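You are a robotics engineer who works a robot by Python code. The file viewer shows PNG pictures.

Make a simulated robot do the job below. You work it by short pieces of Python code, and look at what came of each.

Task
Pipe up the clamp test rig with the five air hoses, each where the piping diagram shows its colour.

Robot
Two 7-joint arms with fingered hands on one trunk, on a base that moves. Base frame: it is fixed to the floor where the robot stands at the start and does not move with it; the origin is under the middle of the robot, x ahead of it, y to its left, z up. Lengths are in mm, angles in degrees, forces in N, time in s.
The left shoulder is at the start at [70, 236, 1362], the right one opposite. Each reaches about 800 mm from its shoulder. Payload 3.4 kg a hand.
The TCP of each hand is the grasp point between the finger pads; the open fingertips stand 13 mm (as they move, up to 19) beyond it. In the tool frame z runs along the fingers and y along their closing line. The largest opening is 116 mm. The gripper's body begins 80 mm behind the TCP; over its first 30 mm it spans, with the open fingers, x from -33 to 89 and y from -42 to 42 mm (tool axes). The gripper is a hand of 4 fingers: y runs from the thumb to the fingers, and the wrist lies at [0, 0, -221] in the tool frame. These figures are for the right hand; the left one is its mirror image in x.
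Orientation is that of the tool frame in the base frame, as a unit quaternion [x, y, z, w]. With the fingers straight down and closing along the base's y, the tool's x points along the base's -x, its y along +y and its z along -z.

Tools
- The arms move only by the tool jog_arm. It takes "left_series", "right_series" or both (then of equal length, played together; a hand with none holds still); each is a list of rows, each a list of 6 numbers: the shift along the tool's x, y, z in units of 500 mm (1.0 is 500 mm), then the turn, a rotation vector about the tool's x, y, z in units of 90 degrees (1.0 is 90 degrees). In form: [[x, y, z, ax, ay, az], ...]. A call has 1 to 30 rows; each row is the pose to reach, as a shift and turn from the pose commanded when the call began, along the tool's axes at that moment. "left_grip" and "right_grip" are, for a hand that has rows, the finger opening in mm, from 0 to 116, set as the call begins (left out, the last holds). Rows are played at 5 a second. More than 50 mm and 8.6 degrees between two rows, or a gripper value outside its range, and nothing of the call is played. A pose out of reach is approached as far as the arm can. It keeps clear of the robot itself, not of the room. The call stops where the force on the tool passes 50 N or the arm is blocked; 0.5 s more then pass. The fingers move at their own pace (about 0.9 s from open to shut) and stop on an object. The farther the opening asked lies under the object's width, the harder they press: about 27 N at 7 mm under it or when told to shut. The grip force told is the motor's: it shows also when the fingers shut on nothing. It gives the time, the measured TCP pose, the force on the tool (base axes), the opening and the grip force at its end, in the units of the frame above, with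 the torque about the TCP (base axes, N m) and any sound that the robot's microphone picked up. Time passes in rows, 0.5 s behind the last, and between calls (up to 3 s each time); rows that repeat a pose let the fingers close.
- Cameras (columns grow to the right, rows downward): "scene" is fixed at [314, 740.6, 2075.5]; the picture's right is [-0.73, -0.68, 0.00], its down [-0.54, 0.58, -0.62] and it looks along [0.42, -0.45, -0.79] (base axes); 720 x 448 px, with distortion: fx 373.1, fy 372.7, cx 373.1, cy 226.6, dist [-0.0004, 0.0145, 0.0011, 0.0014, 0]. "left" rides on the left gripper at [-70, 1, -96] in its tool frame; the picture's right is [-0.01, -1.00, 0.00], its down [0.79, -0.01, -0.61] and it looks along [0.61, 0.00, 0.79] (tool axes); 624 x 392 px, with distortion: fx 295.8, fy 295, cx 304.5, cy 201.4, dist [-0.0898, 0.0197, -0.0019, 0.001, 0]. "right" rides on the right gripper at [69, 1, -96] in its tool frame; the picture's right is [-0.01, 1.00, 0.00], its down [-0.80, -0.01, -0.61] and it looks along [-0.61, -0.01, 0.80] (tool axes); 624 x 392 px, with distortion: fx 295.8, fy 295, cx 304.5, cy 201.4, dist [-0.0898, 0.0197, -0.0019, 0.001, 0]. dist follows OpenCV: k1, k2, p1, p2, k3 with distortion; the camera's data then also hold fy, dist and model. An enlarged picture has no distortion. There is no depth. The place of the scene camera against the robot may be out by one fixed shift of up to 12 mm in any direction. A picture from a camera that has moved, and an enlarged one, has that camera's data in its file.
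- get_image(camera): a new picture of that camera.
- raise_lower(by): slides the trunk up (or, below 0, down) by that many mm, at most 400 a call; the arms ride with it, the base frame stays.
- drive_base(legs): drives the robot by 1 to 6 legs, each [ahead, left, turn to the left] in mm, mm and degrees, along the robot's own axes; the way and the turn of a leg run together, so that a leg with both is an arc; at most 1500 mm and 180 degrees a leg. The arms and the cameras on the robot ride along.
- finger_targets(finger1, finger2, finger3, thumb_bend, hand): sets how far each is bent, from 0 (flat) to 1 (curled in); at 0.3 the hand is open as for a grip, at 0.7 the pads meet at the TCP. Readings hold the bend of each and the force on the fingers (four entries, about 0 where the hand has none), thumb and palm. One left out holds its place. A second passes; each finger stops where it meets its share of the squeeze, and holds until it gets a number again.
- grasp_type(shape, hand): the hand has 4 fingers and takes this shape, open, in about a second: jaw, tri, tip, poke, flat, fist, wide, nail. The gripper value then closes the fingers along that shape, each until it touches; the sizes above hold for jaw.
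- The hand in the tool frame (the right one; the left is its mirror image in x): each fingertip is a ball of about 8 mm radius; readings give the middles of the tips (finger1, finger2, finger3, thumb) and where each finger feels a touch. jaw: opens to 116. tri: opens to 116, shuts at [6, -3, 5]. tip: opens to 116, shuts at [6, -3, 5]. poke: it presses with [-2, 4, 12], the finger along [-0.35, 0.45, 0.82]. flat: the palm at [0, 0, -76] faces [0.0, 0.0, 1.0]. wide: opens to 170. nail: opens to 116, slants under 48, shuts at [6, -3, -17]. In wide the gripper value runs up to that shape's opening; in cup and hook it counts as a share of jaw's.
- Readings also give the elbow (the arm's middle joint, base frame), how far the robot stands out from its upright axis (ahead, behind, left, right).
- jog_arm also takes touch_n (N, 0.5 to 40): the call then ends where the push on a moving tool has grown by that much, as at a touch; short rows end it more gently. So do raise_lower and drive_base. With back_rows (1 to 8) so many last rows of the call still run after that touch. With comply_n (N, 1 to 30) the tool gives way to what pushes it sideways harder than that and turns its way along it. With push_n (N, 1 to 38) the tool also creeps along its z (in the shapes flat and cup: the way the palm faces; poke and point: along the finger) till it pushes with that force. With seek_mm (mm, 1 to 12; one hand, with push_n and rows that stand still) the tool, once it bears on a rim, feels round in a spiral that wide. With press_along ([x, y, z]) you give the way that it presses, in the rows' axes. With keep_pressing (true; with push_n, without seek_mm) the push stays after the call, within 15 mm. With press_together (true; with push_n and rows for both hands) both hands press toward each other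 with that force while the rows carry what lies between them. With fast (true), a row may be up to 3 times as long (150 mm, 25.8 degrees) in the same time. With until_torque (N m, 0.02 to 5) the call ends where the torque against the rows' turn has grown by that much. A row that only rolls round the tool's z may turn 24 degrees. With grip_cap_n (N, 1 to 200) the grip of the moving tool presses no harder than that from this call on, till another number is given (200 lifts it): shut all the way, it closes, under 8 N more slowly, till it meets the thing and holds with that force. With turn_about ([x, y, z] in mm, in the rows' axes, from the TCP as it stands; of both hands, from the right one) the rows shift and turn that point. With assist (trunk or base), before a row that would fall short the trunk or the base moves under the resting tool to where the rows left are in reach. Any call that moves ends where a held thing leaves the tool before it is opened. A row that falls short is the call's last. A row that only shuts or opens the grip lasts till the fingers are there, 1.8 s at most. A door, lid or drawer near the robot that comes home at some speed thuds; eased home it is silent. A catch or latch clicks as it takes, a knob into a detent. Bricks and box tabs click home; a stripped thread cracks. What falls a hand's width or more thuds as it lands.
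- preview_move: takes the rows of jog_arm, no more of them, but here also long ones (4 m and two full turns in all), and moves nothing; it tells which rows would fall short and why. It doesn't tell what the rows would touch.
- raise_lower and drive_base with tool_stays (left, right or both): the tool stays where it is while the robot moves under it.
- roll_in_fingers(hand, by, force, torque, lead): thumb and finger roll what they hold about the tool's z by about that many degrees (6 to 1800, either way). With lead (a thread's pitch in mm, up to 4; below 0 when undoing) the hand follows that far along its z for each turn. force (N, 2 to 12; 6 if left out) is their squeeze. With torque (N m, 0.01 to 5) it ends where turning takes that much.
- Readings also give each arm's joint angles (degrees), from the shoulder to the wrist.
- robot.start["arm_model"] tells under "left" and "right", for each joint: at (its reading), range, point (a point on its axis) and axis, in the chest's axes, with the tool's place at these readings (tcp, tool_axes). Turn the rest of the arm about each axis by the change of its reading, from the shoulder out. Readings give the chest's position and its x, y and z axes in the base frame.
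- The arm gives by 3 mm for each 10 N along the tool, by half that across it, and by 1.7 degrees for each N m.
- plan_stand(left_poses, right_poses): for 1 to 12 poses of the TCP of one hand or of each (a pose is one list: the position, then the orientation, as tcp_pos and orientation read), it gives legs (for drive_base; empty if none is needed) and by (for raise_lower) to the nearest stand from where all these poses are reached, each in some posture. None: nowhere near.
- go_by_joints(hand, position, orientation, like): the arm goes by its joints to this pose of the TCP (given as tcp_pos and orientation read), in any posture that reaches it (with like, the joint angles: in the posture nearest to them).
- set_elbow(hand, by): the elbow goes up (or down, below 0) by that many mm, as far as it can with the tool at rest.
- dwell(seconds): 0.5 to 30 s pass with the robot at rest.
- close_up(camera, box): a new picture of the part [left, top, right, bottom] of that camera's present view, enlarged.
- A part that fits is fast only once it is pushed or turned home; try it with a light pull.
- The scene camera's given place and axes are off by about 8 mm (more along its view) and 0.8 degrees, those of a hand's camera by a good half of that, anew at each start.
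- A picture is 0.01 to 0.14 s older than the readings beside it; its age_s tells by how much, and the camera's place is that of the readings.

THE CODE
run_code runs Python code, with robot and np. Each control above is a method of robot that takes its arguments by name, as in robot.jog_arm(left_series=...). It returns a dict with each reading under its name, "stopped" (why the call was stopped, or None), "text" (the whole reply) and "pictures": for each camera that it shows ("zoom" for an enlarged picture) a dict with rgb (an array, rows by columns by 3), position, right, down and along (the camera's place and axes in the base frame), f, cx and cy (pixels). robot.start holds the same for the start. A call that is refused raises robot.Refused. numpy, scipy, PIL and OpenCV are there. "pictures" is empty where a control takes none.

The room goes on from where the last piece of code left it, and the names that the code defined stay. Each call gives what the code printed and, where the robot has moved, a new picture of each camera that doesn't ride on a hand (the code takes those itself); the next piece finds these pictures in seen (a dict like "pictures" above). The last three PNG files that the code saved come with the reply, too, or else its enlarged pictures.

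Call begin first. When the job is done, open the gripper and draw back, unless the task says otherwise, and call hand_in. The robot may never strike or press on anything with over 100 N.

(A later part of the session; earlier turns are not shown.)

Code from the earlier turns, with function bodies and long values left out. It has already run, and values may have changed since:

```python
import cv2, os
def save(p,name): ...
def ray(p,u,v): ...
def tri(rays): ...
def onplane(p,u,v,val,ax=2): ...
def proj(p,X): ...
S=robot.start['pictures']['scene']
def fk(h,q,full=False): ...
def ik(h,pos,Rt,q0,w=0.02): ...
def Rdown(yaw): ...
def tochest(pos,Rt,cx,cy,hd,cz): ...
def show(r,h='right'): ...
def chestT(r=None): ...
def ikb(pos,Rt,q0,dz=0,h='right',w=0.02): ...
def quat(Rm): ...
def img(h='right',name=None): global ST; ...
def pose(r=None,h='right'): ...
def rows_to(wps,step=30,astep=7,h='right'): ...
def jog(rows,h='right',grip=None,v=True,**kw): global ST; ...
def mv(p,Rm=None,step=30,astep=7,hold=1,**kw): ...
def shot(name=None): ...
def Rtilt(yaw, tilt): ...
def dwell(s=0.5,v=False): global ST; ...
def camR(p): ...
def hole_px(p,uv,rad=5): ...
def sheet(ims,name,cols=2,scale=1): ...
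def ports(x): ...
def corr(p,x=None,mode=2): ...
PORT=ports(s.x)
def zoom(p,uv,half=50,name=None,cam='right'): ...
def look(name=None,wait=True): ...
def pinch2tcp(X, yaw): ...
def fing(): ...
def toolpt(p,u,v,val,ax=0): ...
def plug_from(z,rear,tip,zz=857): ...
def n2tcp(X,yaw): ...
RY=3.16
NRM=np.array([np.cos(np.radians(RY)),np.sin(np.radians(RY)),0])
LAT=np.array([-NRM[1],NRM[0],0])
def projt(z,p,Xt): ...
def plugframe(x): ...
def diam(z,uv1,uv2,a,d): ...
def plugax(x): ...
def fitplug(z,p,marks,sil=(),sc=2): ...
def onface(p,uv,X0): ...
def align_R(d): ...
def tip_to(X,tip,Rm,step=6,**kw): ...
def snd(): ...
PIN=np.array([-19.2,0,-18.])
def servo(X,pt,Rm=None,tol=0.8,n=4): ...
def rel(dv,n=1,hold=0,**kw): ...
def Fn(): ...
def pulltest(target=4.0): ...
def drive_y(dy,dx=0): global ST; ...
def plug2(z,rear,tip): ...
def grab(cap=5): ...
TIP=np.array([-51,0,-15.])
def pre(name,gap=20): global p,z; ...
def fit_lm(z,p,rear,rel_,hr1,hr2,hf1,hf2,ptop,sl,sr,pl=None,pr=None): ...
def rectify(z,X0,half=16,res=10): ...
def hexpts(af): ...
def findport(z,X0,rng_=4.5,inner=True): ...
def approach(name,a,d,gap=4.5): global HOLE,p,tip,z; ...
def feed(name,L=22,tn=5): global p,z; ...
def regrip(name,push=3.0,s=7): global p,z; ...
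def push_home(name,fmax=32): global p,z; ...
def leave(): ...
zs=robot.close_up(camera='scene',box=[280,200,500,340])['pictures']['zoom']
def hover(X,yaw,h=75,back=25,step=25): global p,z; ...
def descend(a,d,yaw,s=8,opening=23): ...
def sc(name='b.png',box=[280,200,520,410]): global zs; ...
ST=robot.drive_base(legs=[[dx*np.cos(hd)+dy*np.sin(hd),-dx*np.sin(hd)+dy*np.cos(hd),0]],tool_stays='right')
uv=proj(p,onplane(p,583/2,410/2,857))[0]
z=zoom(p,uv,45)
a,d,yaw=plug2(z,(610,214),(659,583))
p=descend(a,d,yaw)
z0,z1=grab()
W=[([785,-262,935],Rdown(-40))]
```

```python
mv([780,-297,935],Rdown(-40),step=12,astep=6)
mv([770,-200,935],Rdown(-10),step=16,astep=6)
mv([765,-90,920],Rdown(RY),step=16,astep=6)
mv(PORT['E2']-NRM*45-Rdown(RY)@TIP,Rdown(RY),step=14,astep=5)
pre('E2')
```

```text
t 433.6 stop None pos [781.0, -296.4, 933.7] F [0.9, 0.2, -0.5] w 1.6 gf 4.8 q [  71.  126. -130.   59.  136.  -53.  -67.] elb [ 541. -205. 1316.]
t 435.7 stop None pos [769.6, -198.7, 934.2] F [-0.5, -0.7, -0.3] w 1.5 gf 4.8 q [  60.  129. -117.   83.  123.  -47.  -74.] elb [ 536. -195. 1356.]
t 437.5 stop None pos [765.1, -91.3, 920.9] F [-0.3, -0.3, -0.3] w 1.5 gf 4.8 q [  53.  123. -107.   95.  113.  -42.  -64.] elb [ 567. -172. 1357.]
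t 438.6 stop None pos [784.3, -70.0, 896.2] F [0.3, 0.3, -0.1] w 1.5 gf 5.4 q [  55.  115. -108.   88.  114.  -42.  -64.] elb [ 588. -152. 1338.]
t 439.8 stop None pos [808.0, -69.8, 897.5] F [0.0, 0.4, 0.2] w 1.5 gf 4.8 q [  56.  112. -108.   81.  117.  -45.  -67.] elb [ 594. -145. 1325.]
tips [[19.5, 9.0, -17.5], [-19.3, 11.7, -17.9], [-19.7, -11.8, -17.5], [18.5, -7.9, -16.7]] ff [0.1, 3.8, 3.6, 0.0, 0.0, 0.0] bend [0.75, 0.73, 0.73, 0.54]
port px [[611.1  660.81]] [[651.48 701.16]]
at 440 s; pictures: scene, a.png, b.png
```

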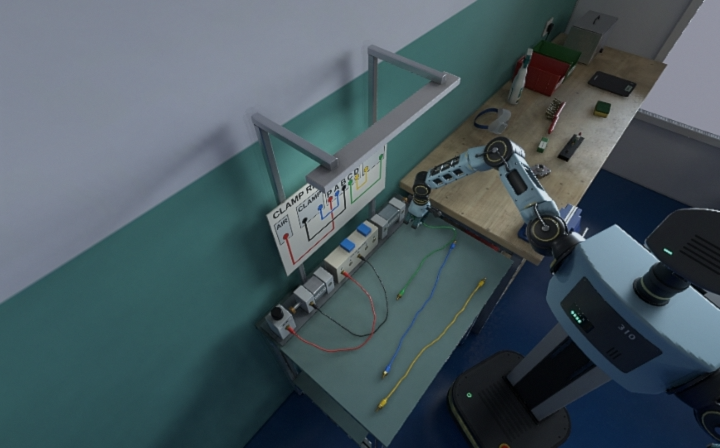

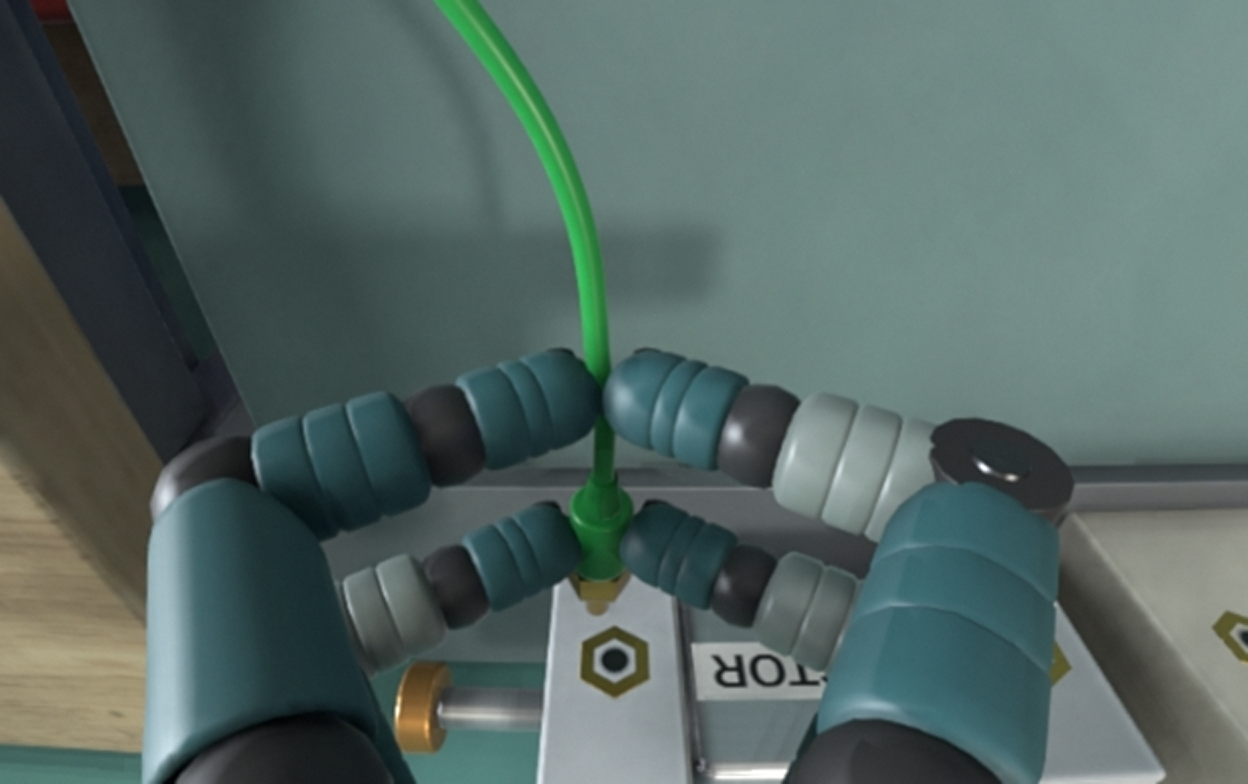

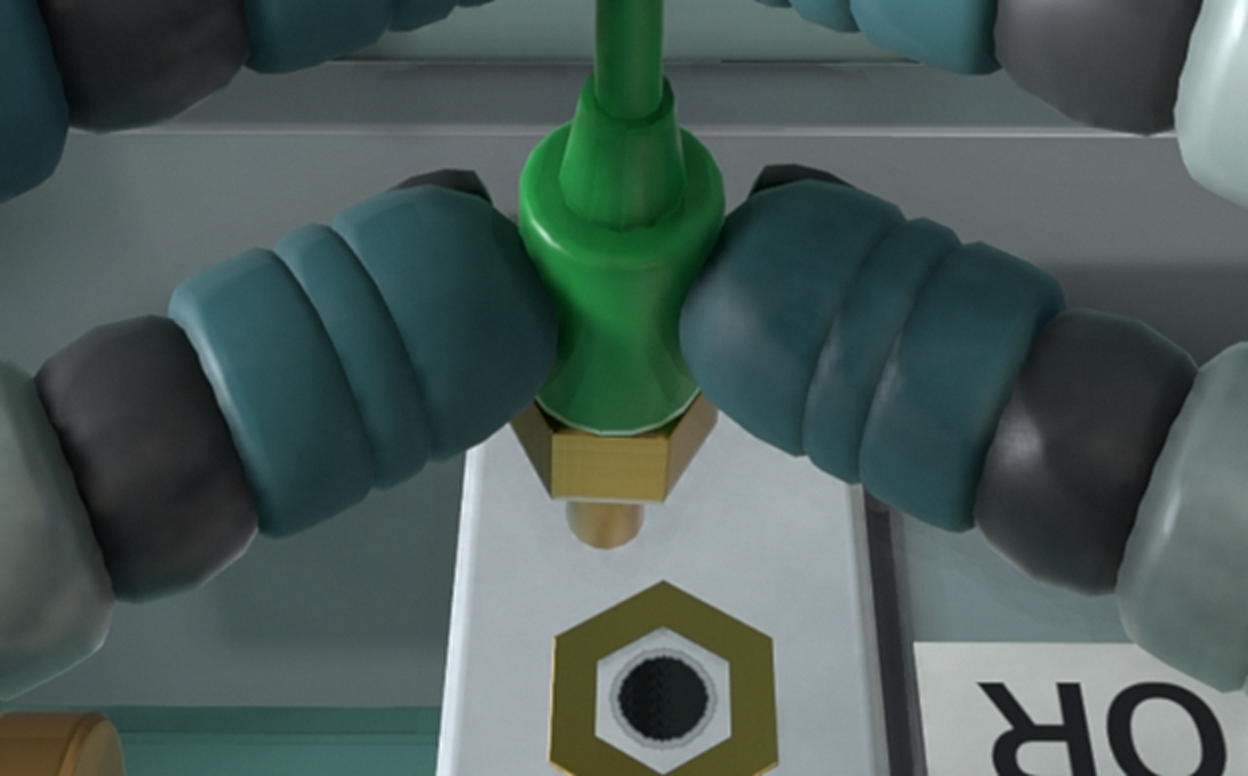

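```python
a,d=fit_lm(z,p,(622,181),(627,94),(552,433),(668,436),(553,498),(664,501),(605,549),(519,203),(724,203),(567,506),(644,506))
approach('E2',a,d); os.replace('a.png','b.png')
dep=feed('E2')
```

```text
rear [-12.12  -0.68 -12.89] dir [-1.   -0.04  0.05] yaw 2.6 pitch up -3.0 roll 0 tip [-52.02  -2.48 -10.8 ] res [ 0.1  0.1 -0.1  0.3  1.1 -0.3 -0.3 -0.1  0.4 -0.3 -0.9 -0.1 -0.3  0.3 -0.4 -0.3 -1.1 -1.2 -0.   1. ]
port off (np.float64(1.8), np.float64(-0.2)) err n,lat,z [5.4 1.7 0.3]
port off (np.float64(0.7), np.float64(-0.4)) err n,lat,z [3.6 0.1 0.6]
port off (np.float64(1.9), np.float64(0.6)) err n,lat,z [ 4.1 -0.3 -0.6]
port off (np.float64(1.0), np.float64(-0.4)) err n,lat,z [5.7 0.1 0.1]
t 449.0 stop stopped in row 18 (right hand): the force on the tool changed by as much as was asked; the commanded pose now lies on the row's line, as far along as the tool got pos [838.0, -67.0, 899.1] F [-2.2, -0.8, 0.9] w 1.0 gf 4.6 q [  58.  109. -109.   75.  118.  -44.  -72.] elb [ 602. -134. 1320.]
tips [[19.1, 8.0, -17.5], [-19.6, 8.9, -19.3], [-18.9, -9.4, -18.9], [18.5, -7.9, -16.7]] ff [0.0, 1.8, 1.8, 0.0, 0.0, 0.0] bend [0.75, 0.75, 0.74, 0.54]
depth 8.6 err lat,z [ 0.1 -0.8] F [-3.17, -0.28, 1.43]
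at 450 s; pictures: scene, b.png, a.png
```

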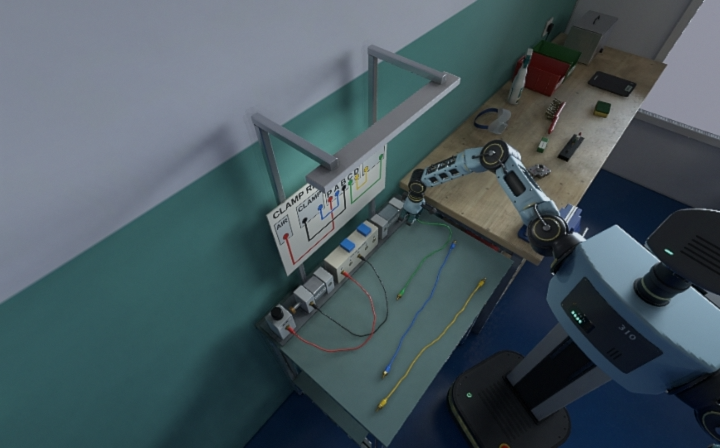

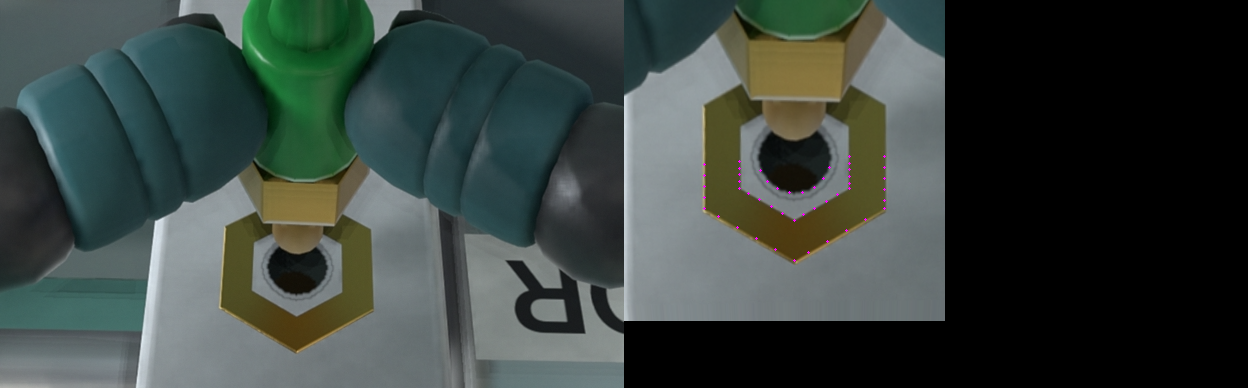

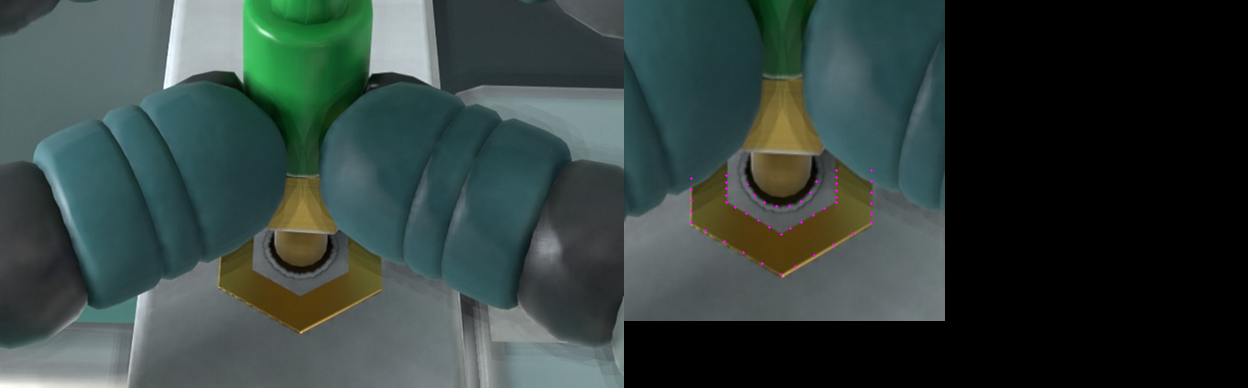

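```python
p=look('a.png',wait=False); z=zoom(p,(302,268),52); sheet([z],'b.png',1,2)
```

```text
at 450 s; pictures: a.png, b.png
```

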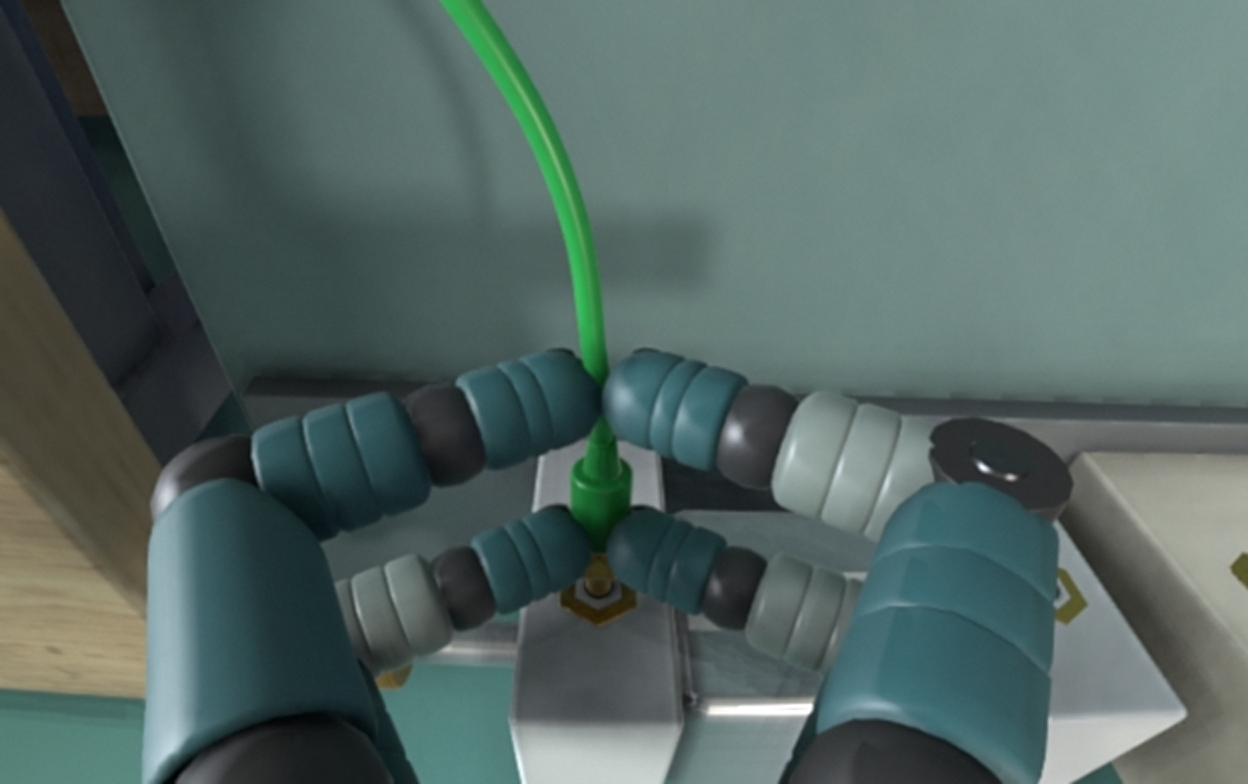

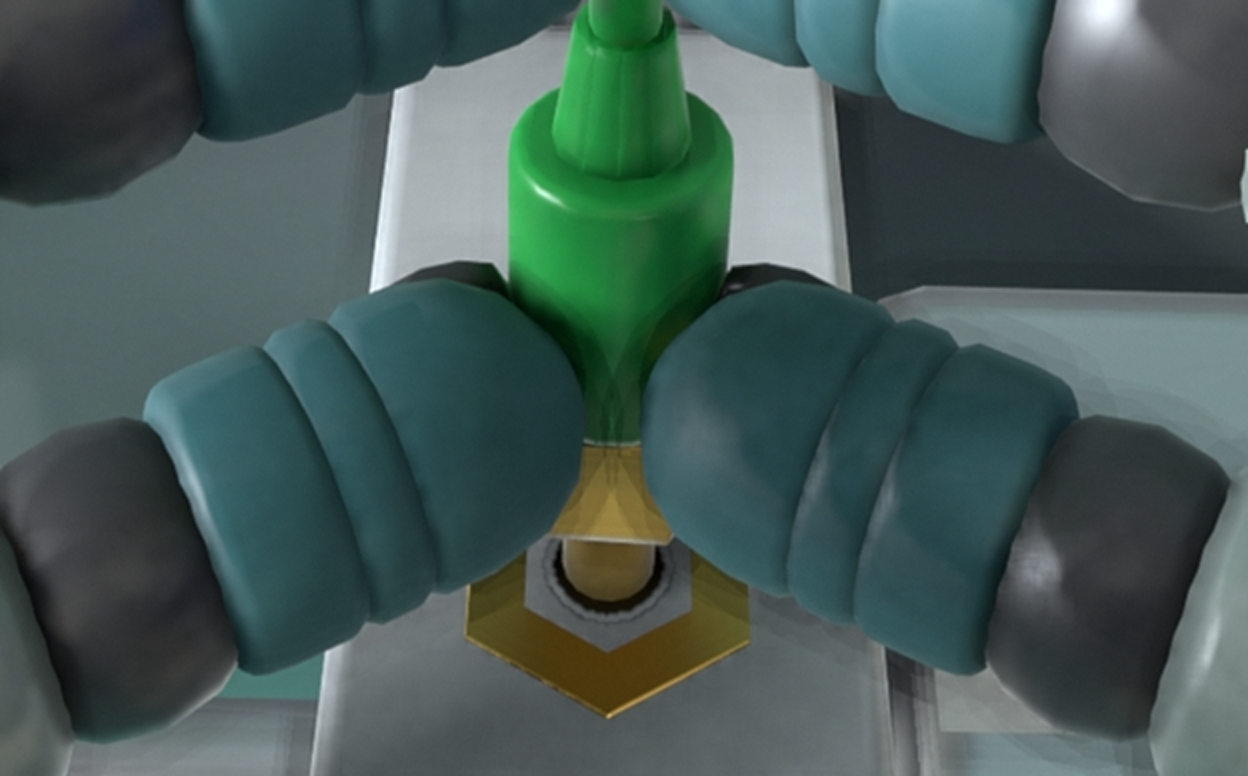

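```python
a,d=fitplug(z,p,[((0,0,0),(621,136)),((-8,0,0),(626,25)),((18,0,6.5),(612,445)),((26,3.7,6.5),(672,542))],[(6.5,(510,165)),(6.5,(733,165)),(3,(563,545)),(3,(657,545))])
H,im,off=findport(z,HOLE,inner=True); print(off)
P,Rm=p['T']; A=P+Rm@a; D=Rm@d
for s_ in (26,40):
    e=A+s_*D-H; print(s_,e@NRM,e@LAT,e[2])
print(D@LAT,D[2]); print(projt(z,p,a+39.5*d+[0,0,-2.7])*2)
```

```text
rear [-9.04 -0.7  -6.1 ] dir [-0.99 -0.03 -0.1 ] yaw 1.9 pitch up 5.8 roll -1 tip [-48.81  -2.03 -10.17] res [ 0.4  0.5 -0.1 -0.6  0.3  0.4 -0.4 -0.1 -0.9 -0.8  1.1  1.  -0.   3.3]
(np.float64(-0.3), np.float64(1.0))
26 -8.383661361745213 0.009694364684642126 -2.1574735603552426
40 5.4505392788301865 0.15834508135653697 -0.014392693767149467
0.010617908333706893 0.15307720475628953
[[607.63 639.28]]
at 450 s; pictures: none, as the robot has not moved
```

```python
rel([0,0,2.0],2,hold=2); fing()
jog([[0]*6]*4,grip=22)
p=look('a.png'); z=zoom(p,(302,262),52); sheet([z],'b.png',1,2)
```

```text
t 450.4 stop None pos [836.3, -66.7, 900.7] F [-3.1, -0.4, 0.0] w 0.9 gf 4.7 q [  58.  109. -109.   75.  118.  -44.  -72.] elb [ 599. -133. 1316.]
tips [[18.9, 9.2, -17.2], [-19.6, 8.9, -19.3], [-18.9, -9.4, -18.9], [18.5, -7.9, -16.7]] ff [0.1, 0.7, 1.1, 0.0, 0.1, 0.0] bend [0.75, 0.75, 0.74, 0.54]
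t 452.0 stop None pos [838.6, -66.6, 899.7] F [0.4, 0.2, -0.1] w 22.8 gf 0.0 q [  58.  109. -109.   75.  118.  -45.  -72.] elb [ 602. -135. 1316.]
at 453 s; pictures: scene, a.png, b.png
```

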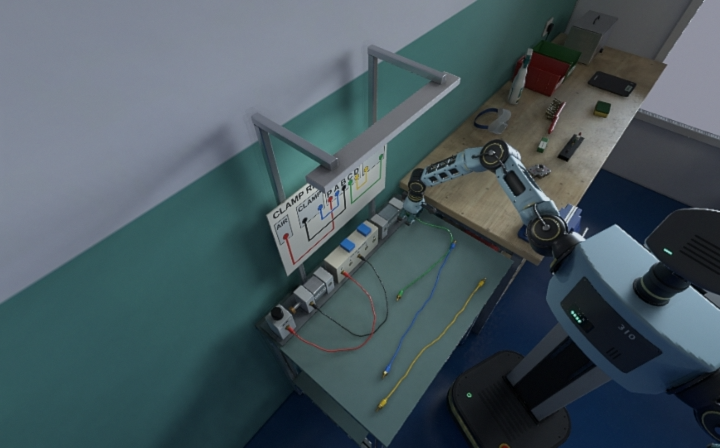

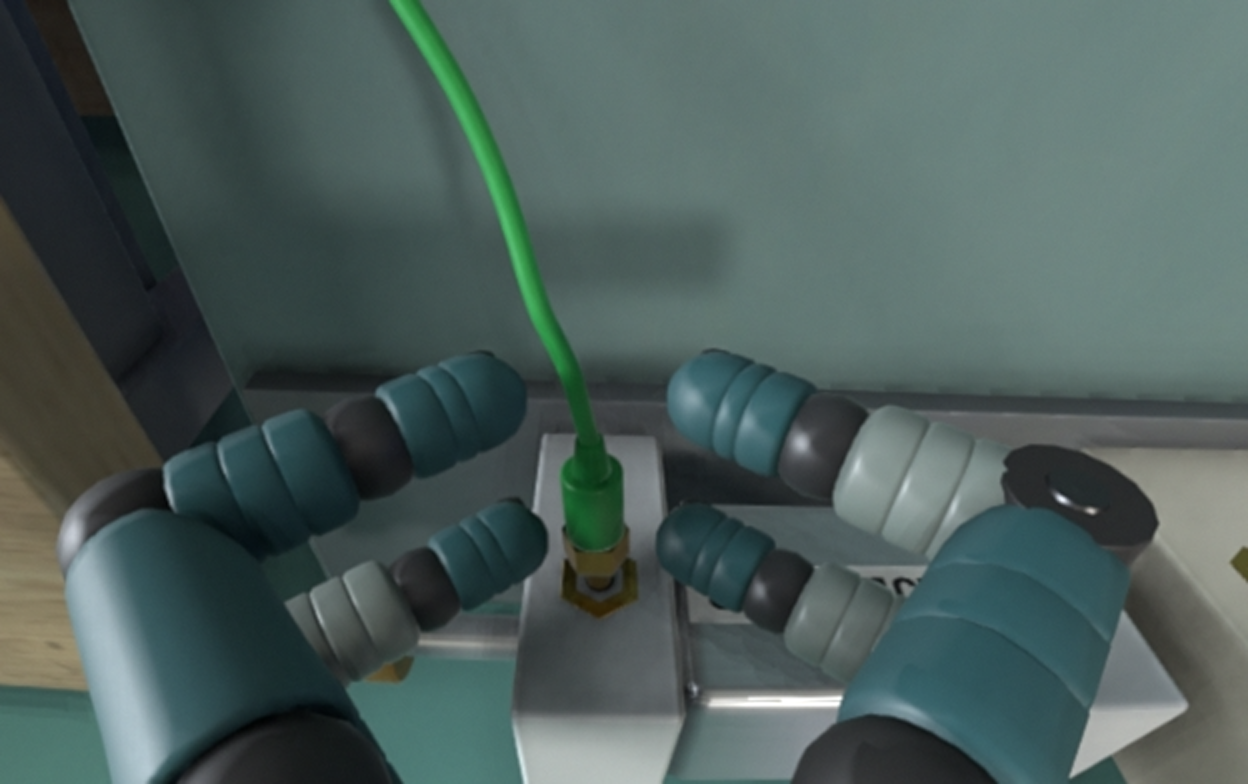

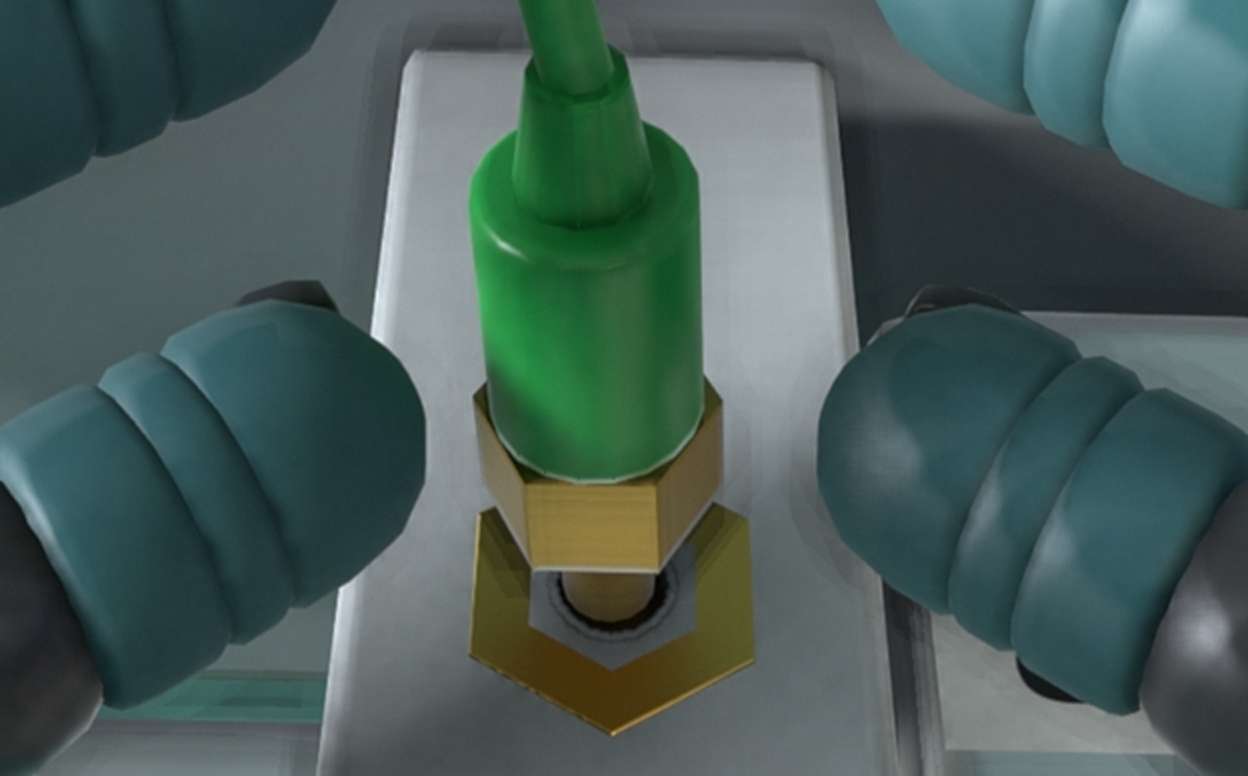

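```python
a,d=fitplug(z,p,[((0,0,0),(583,182)),((-8,0,0),(574,72)),((18,-3.7,6.5),(524,483)),((18,3.7,6.5),(657,486)),((26,-3.7,6.5),(532,568)),((26,3.7,6.5),(660,570)),((18,-7.45,0),(474,396)),((18,7.45,0),(722,402))],[(6.5,(470,205)),(6.5,(699,205)),(3,(562,577)),(3,(656,577))])
H,im,off=findport(z,HOLE,inner=True); print(off)
P,Rm=p['T']; A=P+Rm@a; D=Rm@d
for s_ in (7,26,40):
    e=A+s_*D-H; print(s_,e@NRM,e@LAT,e[2])
print(D@LAT,D[2]); HOLE=H
X=A+7*D+[0,0,0.3]
tip_to(X,PIN,Rtilt(RY,4),step=3,v=False)
p=servo(X,PIN,tol=0.9); z=zoom(p,(302,280),52); sheet([z],'a.png',1,2)
```

```text
rear [-6.81 -2.81 -8.38] dir [-1.    0.03 -0.01] yaw -1.5 pitch up 0.7 roll -3 tip [-46.8   -1.76  -8.87] res [ 0.1 -0.3  0.7 -0.1  0.9  0.1 -1.2 -0.1  1.1  0.2 -1.   0.5  0.5  0.1 -0.6 -0.5 -1.4 -1.1  0.9  0.8 -0.1  2.5]
(np.float64(0.6), np.float64(0.2))
7 -28.200672500207542 -2.1711231676110234 -2.2299369697373095
26 -9.28250080391419 -0.8482948023818466 -1.066792616826433
40 4.657204656512597 0.12642083515543284 -0.2097388831026592
0.06962254553837753 0.06121812383741544
 servo err n,lat,z [ 0.6  1.  -0.6]
 servo err n,lat,z [-0.8  0.2  0.1]
at 455 s; pictures: scene, a.png
```

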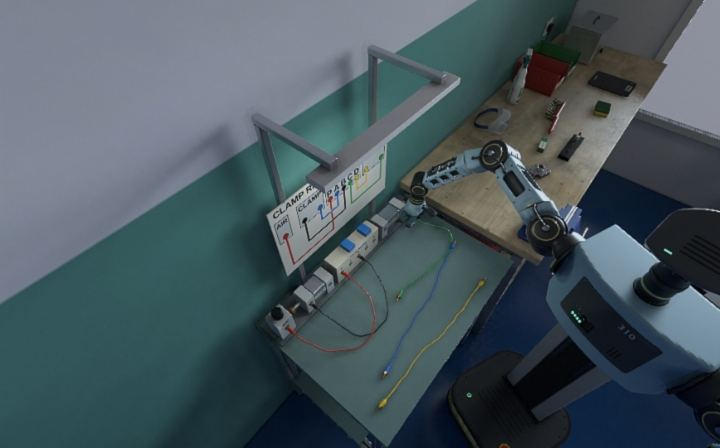

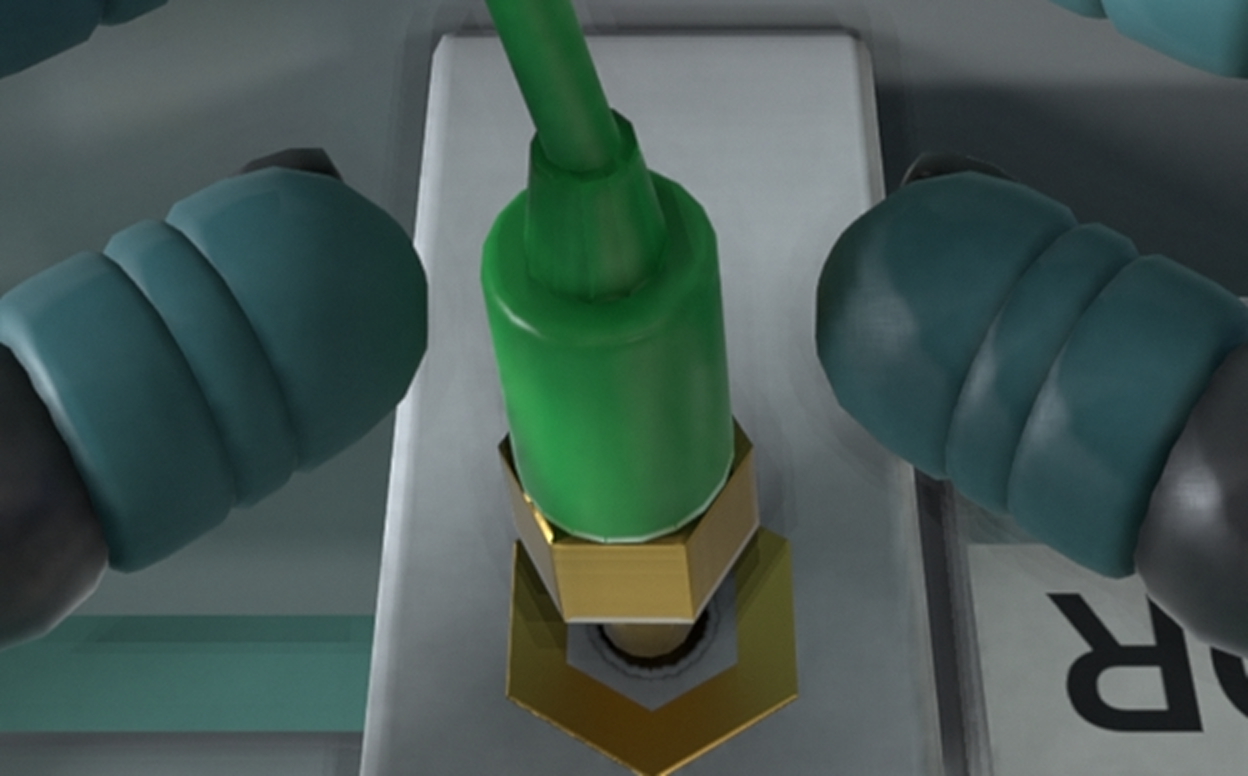

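```python
jog([[0]*6]*6,grip=0,grip_cap_n=200); fing()
rel(LAT*2+[0,0,1.5],2,hold=2); print(ST['right_mean force'])
p=look(); P,Rm=p['T']; e=P+Rm@PIN-HOLE; print(e@NRM,e@LAT,e[2]); z=zoom(p,(302,280),52); sheet([z],'b.png',1,2)
```

```text
t 458.0 stop None pos [834.7, -68.3, 890.2] F [-0.3, -0.1, -0.1] w 2.5 gf 26.8 q [  57.  109. -110.   77.  117.  -41.  -68.] elb [ 602. -133. 1316.]
tips [[19.0, 8.1, -18.1], [-18.9, 11.9, -17.7], [-19.2, -9.9, -18.2], [18.7, -8.0, -17.4]] ff [0.1, 24.4, 24.1, 0.1, 0.1, 0.0] bend [0.75, 0.73, 0.74, 0.53]
t 458.9 stop None pos [833.3, -67.3, 892.7] F [0.2, -0.9, 0.4] w 2.5 gf 26.4 q [  57.  109. -110.   77.  117.  -41.  -67.] elb [ 600. -133. 1317.]
[0.14, -0.84, -0.38]
-28.453542122031433 -0.2249544977870856 0.1621037013158002
at 459 s; pictures: scene, b.png
```

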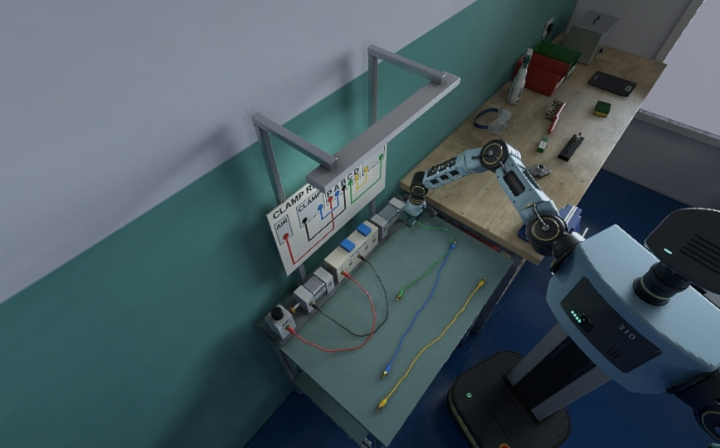

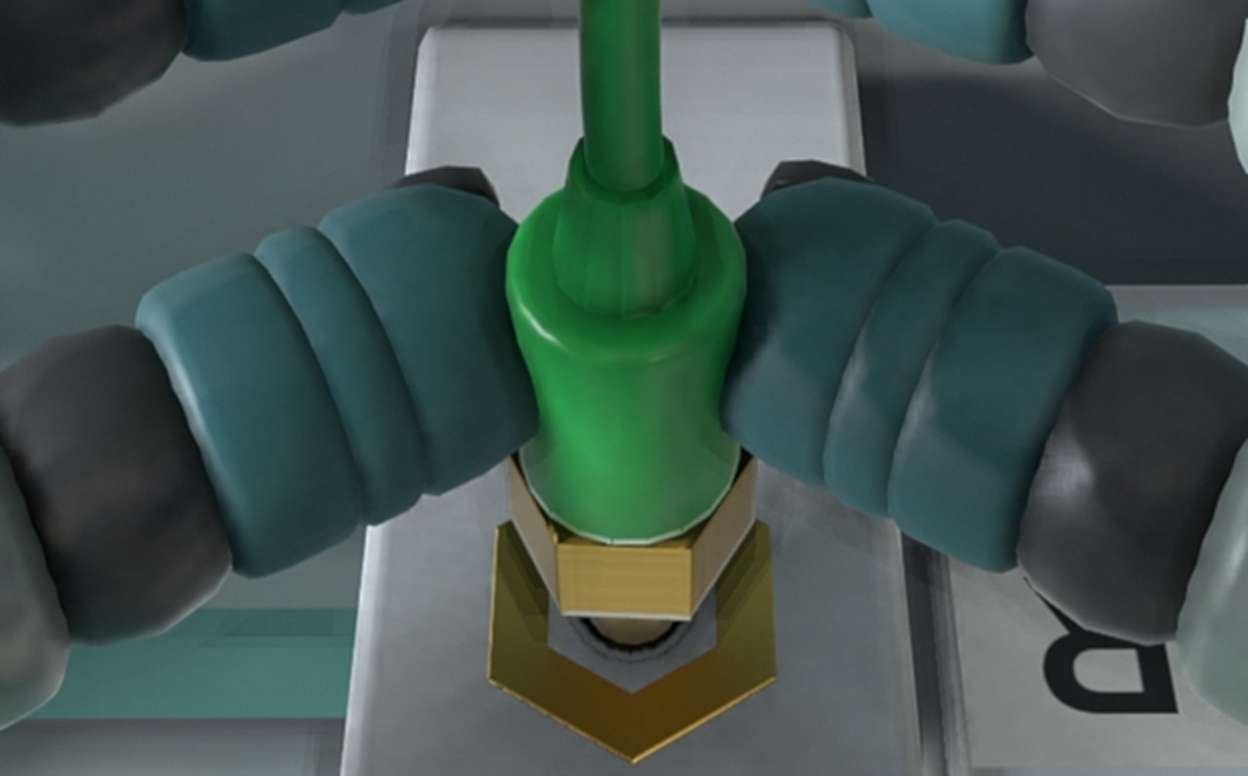

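```python
def push_home(name,fmax=32,close=True):
    global p,z
    if close: jog([[0]*6]*6,grip=0,grip_cap_n=200); fing()
    p=look(wait=False); ims=[zoom(p,(302,280),45)]
    snapped=False
    for i in range(16):
        F=np.array(ST.get('right_mean force',ST['right_wrist_force']))
        side=np.clip(0.15*((F@LAT)*LAT+[0,0,F[2]]),-0.6,0.6)
        rel(NRM*2+side,2,hold=2,v=False); h=ST.get('heard')
        print(i,ST['right_tcp_pos'],ST['right_mean force'],ST['right_finger forces'][1:3],h or '',ST['stopped'] or '')
        if h and 'snap' in str(h): snapped=True
        if (snapped and -Fn()>19) or -Fn()>fmax or ST['stopped'] or min(ST['right_finger forces'][1:3])<8: break
    p=look(wait=False); ims.append(zoom(p,(302,280),45))
    if snapped:
        pulltest(3.5); p=look(wait=False); ims.append(zoom(p,(302,280),45))
        rel(NRM*1.5,1,hold=1,v=False); jog([[0]*6]*4,grip=21)
        p=look(wait=False); ims.append(zoom(p,(302,280),45))
    sheet(ims,'a.png'); return snapped
if push_home('E2',close=False): leave(); sc()
```

```text
0 [834.5, -66.3, 892.4] [-3.51, -1.74, -0.7] [24.1, 25.8]  
1 [836.6, -67.4, 891.1] [-3.93, -1.23, -1.04] [24.5, 25.2]  
2 [839.0, -67.0, 892.5] [-4.75, -1.11, -1.02] [24.5, 25.2]  
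3 [839.6, -65.8, 891.5] [-6.9, -1.73, -0.92] [24.3, 25.6]  
4 [840.0, -65.4, 891.6] [-10.58, -1.53, -1.9] [24.4, 25.6]  
5 [840.7, -66.2, 891.9] [-12.53, -1.24, -1.61] [24.9, 25.1]  
6 [844.1, -66.2, 890.8] [-10.01, -1.46, -0.89] [24.8, 25.4] snap 
7 [844.5, -66.3, 891.1] [-12.94, -0.61, -1.92] [25.0, 24.8]  
8 [845.5, -66.5, 890.5] [-17.12, -0.41, -1.73] [25.2, 25.1]  
9 [845.8, -66.4, 890.5] [-21.43, -0.73, -1.96] [25.2, 25.0]  
pull 5.7 at [844.8 -65.9 890.1]
t 474.2 stop None pos [844.6, -65.7, 890.4] F [-0.2, -0.3, 0.0] w 21.7 gf 0.0 q [  58.  107. -110.   74.  119.  -42.  -70.] elb [ 605. -132. 1314.]
t 476.8 stop None pos [812.8, -67.5, 973.2] F [-0.7, 0.7, -0.8] w 21.1 gf 0.1 q [ 53. 123. -96.  91. 110. -50. -62.] elb [ 566. -170. 1364.]
at 477 s; pictures: scene, a.png, b.png
```

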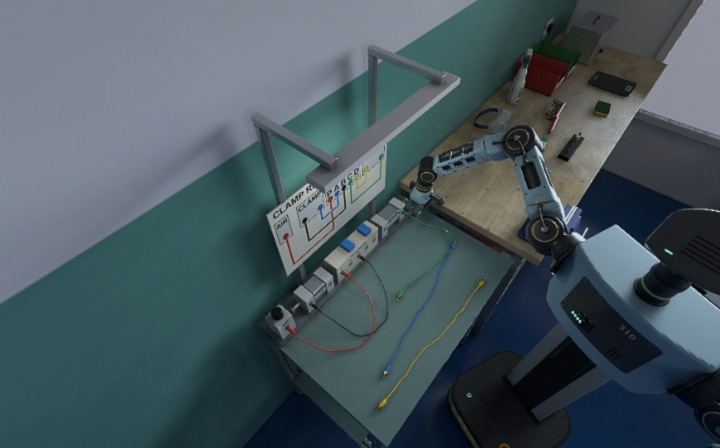

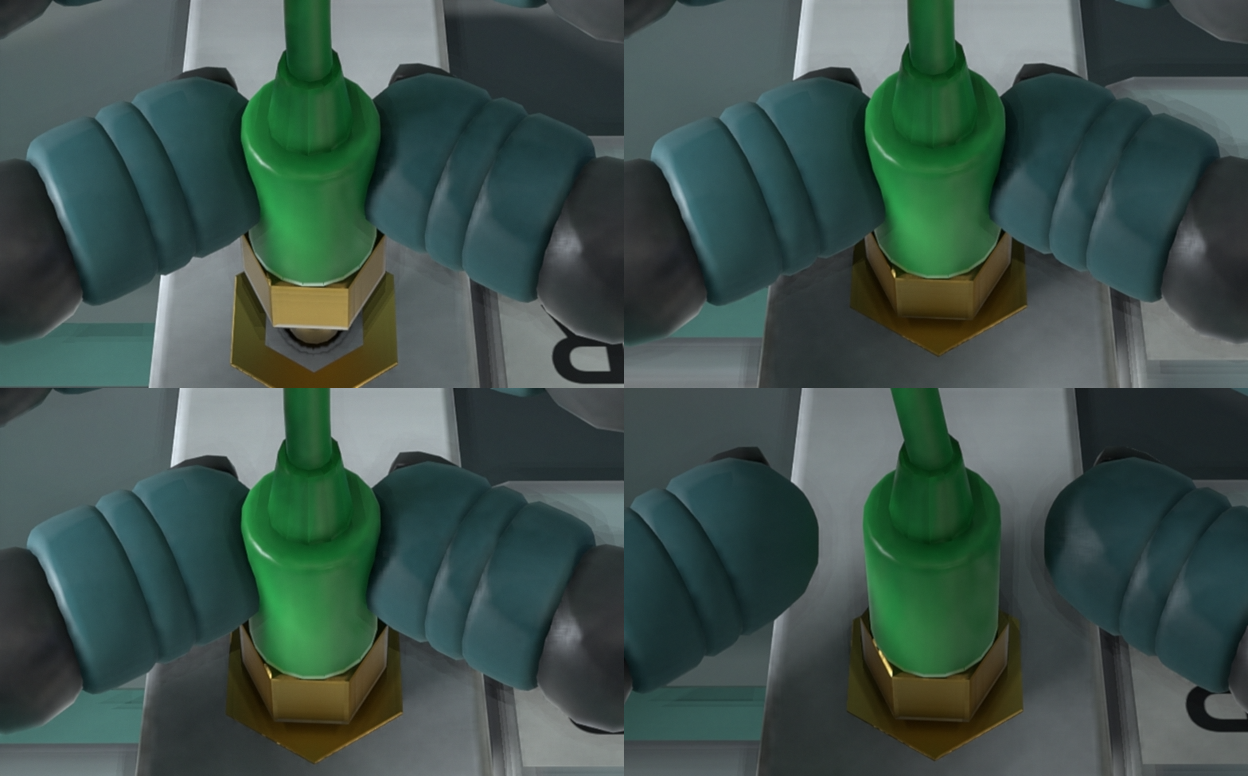

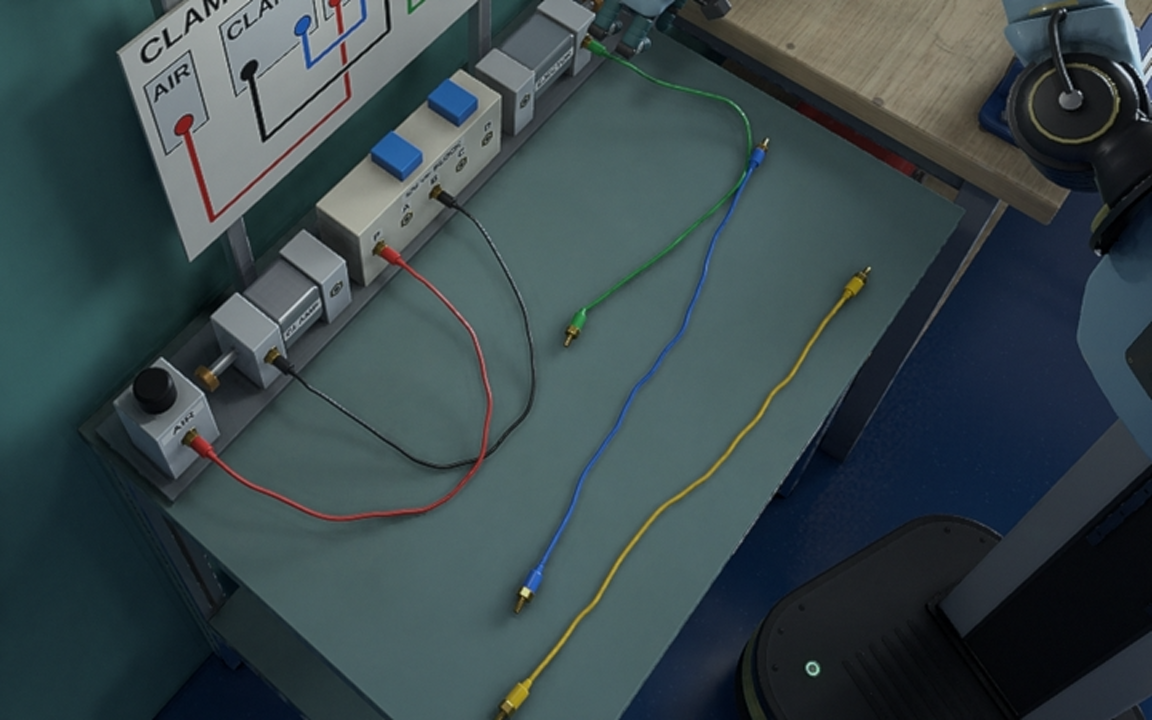

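```python
a,d,yaw=plug_from(zs,(583/1.6,314/1.6),(567/1.6,346/1.6))
a=a+[-15,-12,0]
mv([740,60,985],Rdown(50),step=30)
hover(a+8*d,yaw,h=85,back=15)
```

```text
rear [679.35 190.69 857.  ] tip [667.55 230.7  857.  ] yaw 106.4 len 41.7
t 478.8 stop None pos [741.1, 59.7, 984.9] F [-0.5, 0.5, 0.1] w 21.1 gf 0.0 q [ 51. 118. -83. 109.  99. -58. -80.] elb [ 581. -151. 1364.]
t 482.0 stop None pos [671.5, 152.7, 935.3] F [-0.6, 0.1, -0.9] w 21.1 gf 0.0 q [  47.  103.  -79.  115.   85.  -58. -112.] elb [ 619. -100. 1318.]
at 482 s; pictures: scene, a.png, b.png
```

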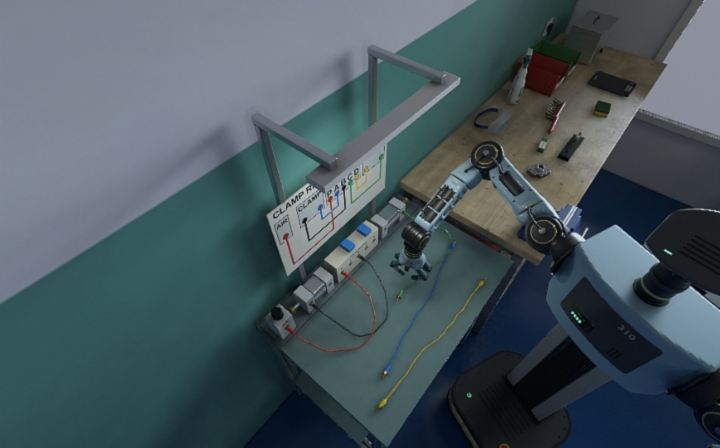

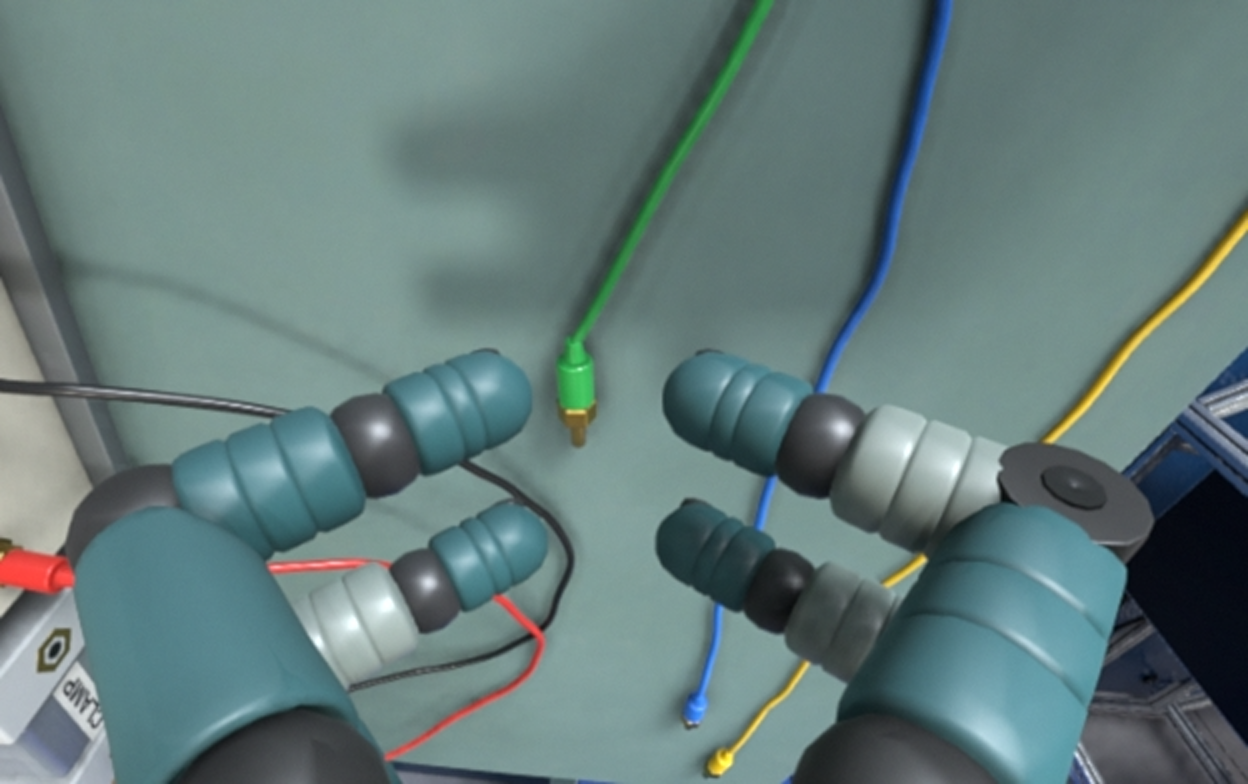

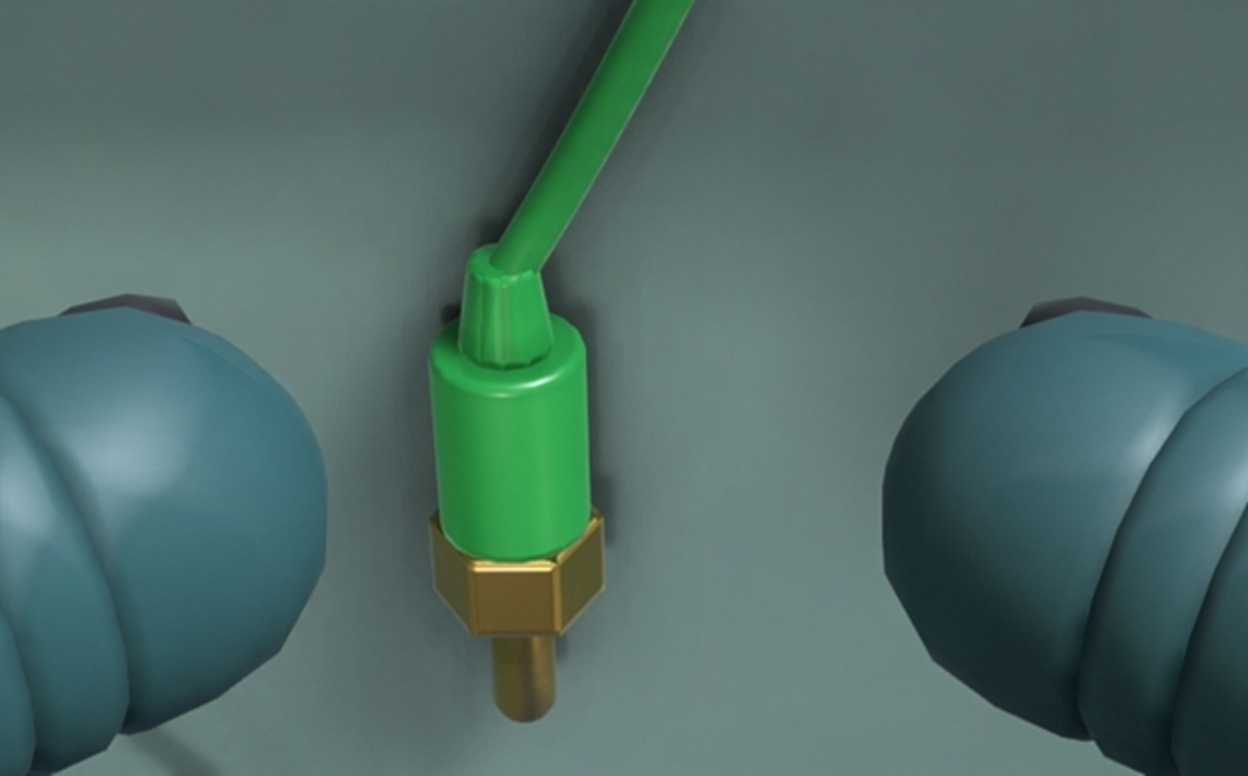

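```python
a,d,yaw=plug2(z,(507,343),(525,701))
p=descend(a,d,yaw-2,opening=30)
z0,z1=grab(); sheet([z0,z1],'c.png')
```

```text
rear [670.8  191.23 857.  ] tip [659.56 228.79 857.  ] yaw 106.7 len 39.2
t 486.7 stop None pos [673.1, 181.4, 850.8] F [0.5, -0.6, 0.3] w 29.3 gf 0.1 q [  42.   88.  -81.  102.   78.  -52. -106.] elb [ 637.  -52. 1267.]
 servo err n,lat,z [ 1.1 -0.8 -1.1]
 servo err n,lat,z [-0.2  1.5 -0.6]
 servo err n,lat,z [-0.8 -0.6 -0.8]
t 491.2 stop stopped in row 7 (right hand): the force on the tool changed by as much as was asked; the commanded pose now lies on the row's line, as far along as the tool got pos [675.9, 181.1, 842.9] F [-0.3, 0.0, -0.3] w 30.4 gf 0.1 q [  41.   86.  -81.  100.   78.  -51. -107.] elb [ 635.  -50. 1261.]
t 494.0 stop None pos [674.7, 182.6, 842.7] F [0.2, 0.1, 2.8] w 1.3 gf 4.6 q [  41.   86.  -81.  100.   78.  -51. -106.] elb [ 634.  -48. 1259.]
tips [[18.9, 10.6, -16.5], [-18.5, 11.7, -18.1], [-19.3, -12.2, -18.1], [18.0, -6.4, -17.4]] ff [0.4, 4.4, 4.0, 0.0, 1.5, 0.1] bend [0.74, 0.73, 0.73, 0.55]
t 495.1 stop None pos [673.7, 181.9, 864.3] F [0.1, 0.4, 0.0] w 1.2 gf 5.3 q [  42.   89.  -80.  103.   79.  -54. -106.] elb [ 634.  -59. 1270.]
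tips [[18.9, 10.6, -16.5], [-18.5, 11.7, -18.1], [-19.3, -12.2, -18.1], [18.0, -6.4, -17.4]] ff [0.1, 3.7, 3.7, 0.0, 0.0, 0.1] bend [0.74, 0.73, 0.73, 0.55]
at 496 s; pictures: scene, c.png
```

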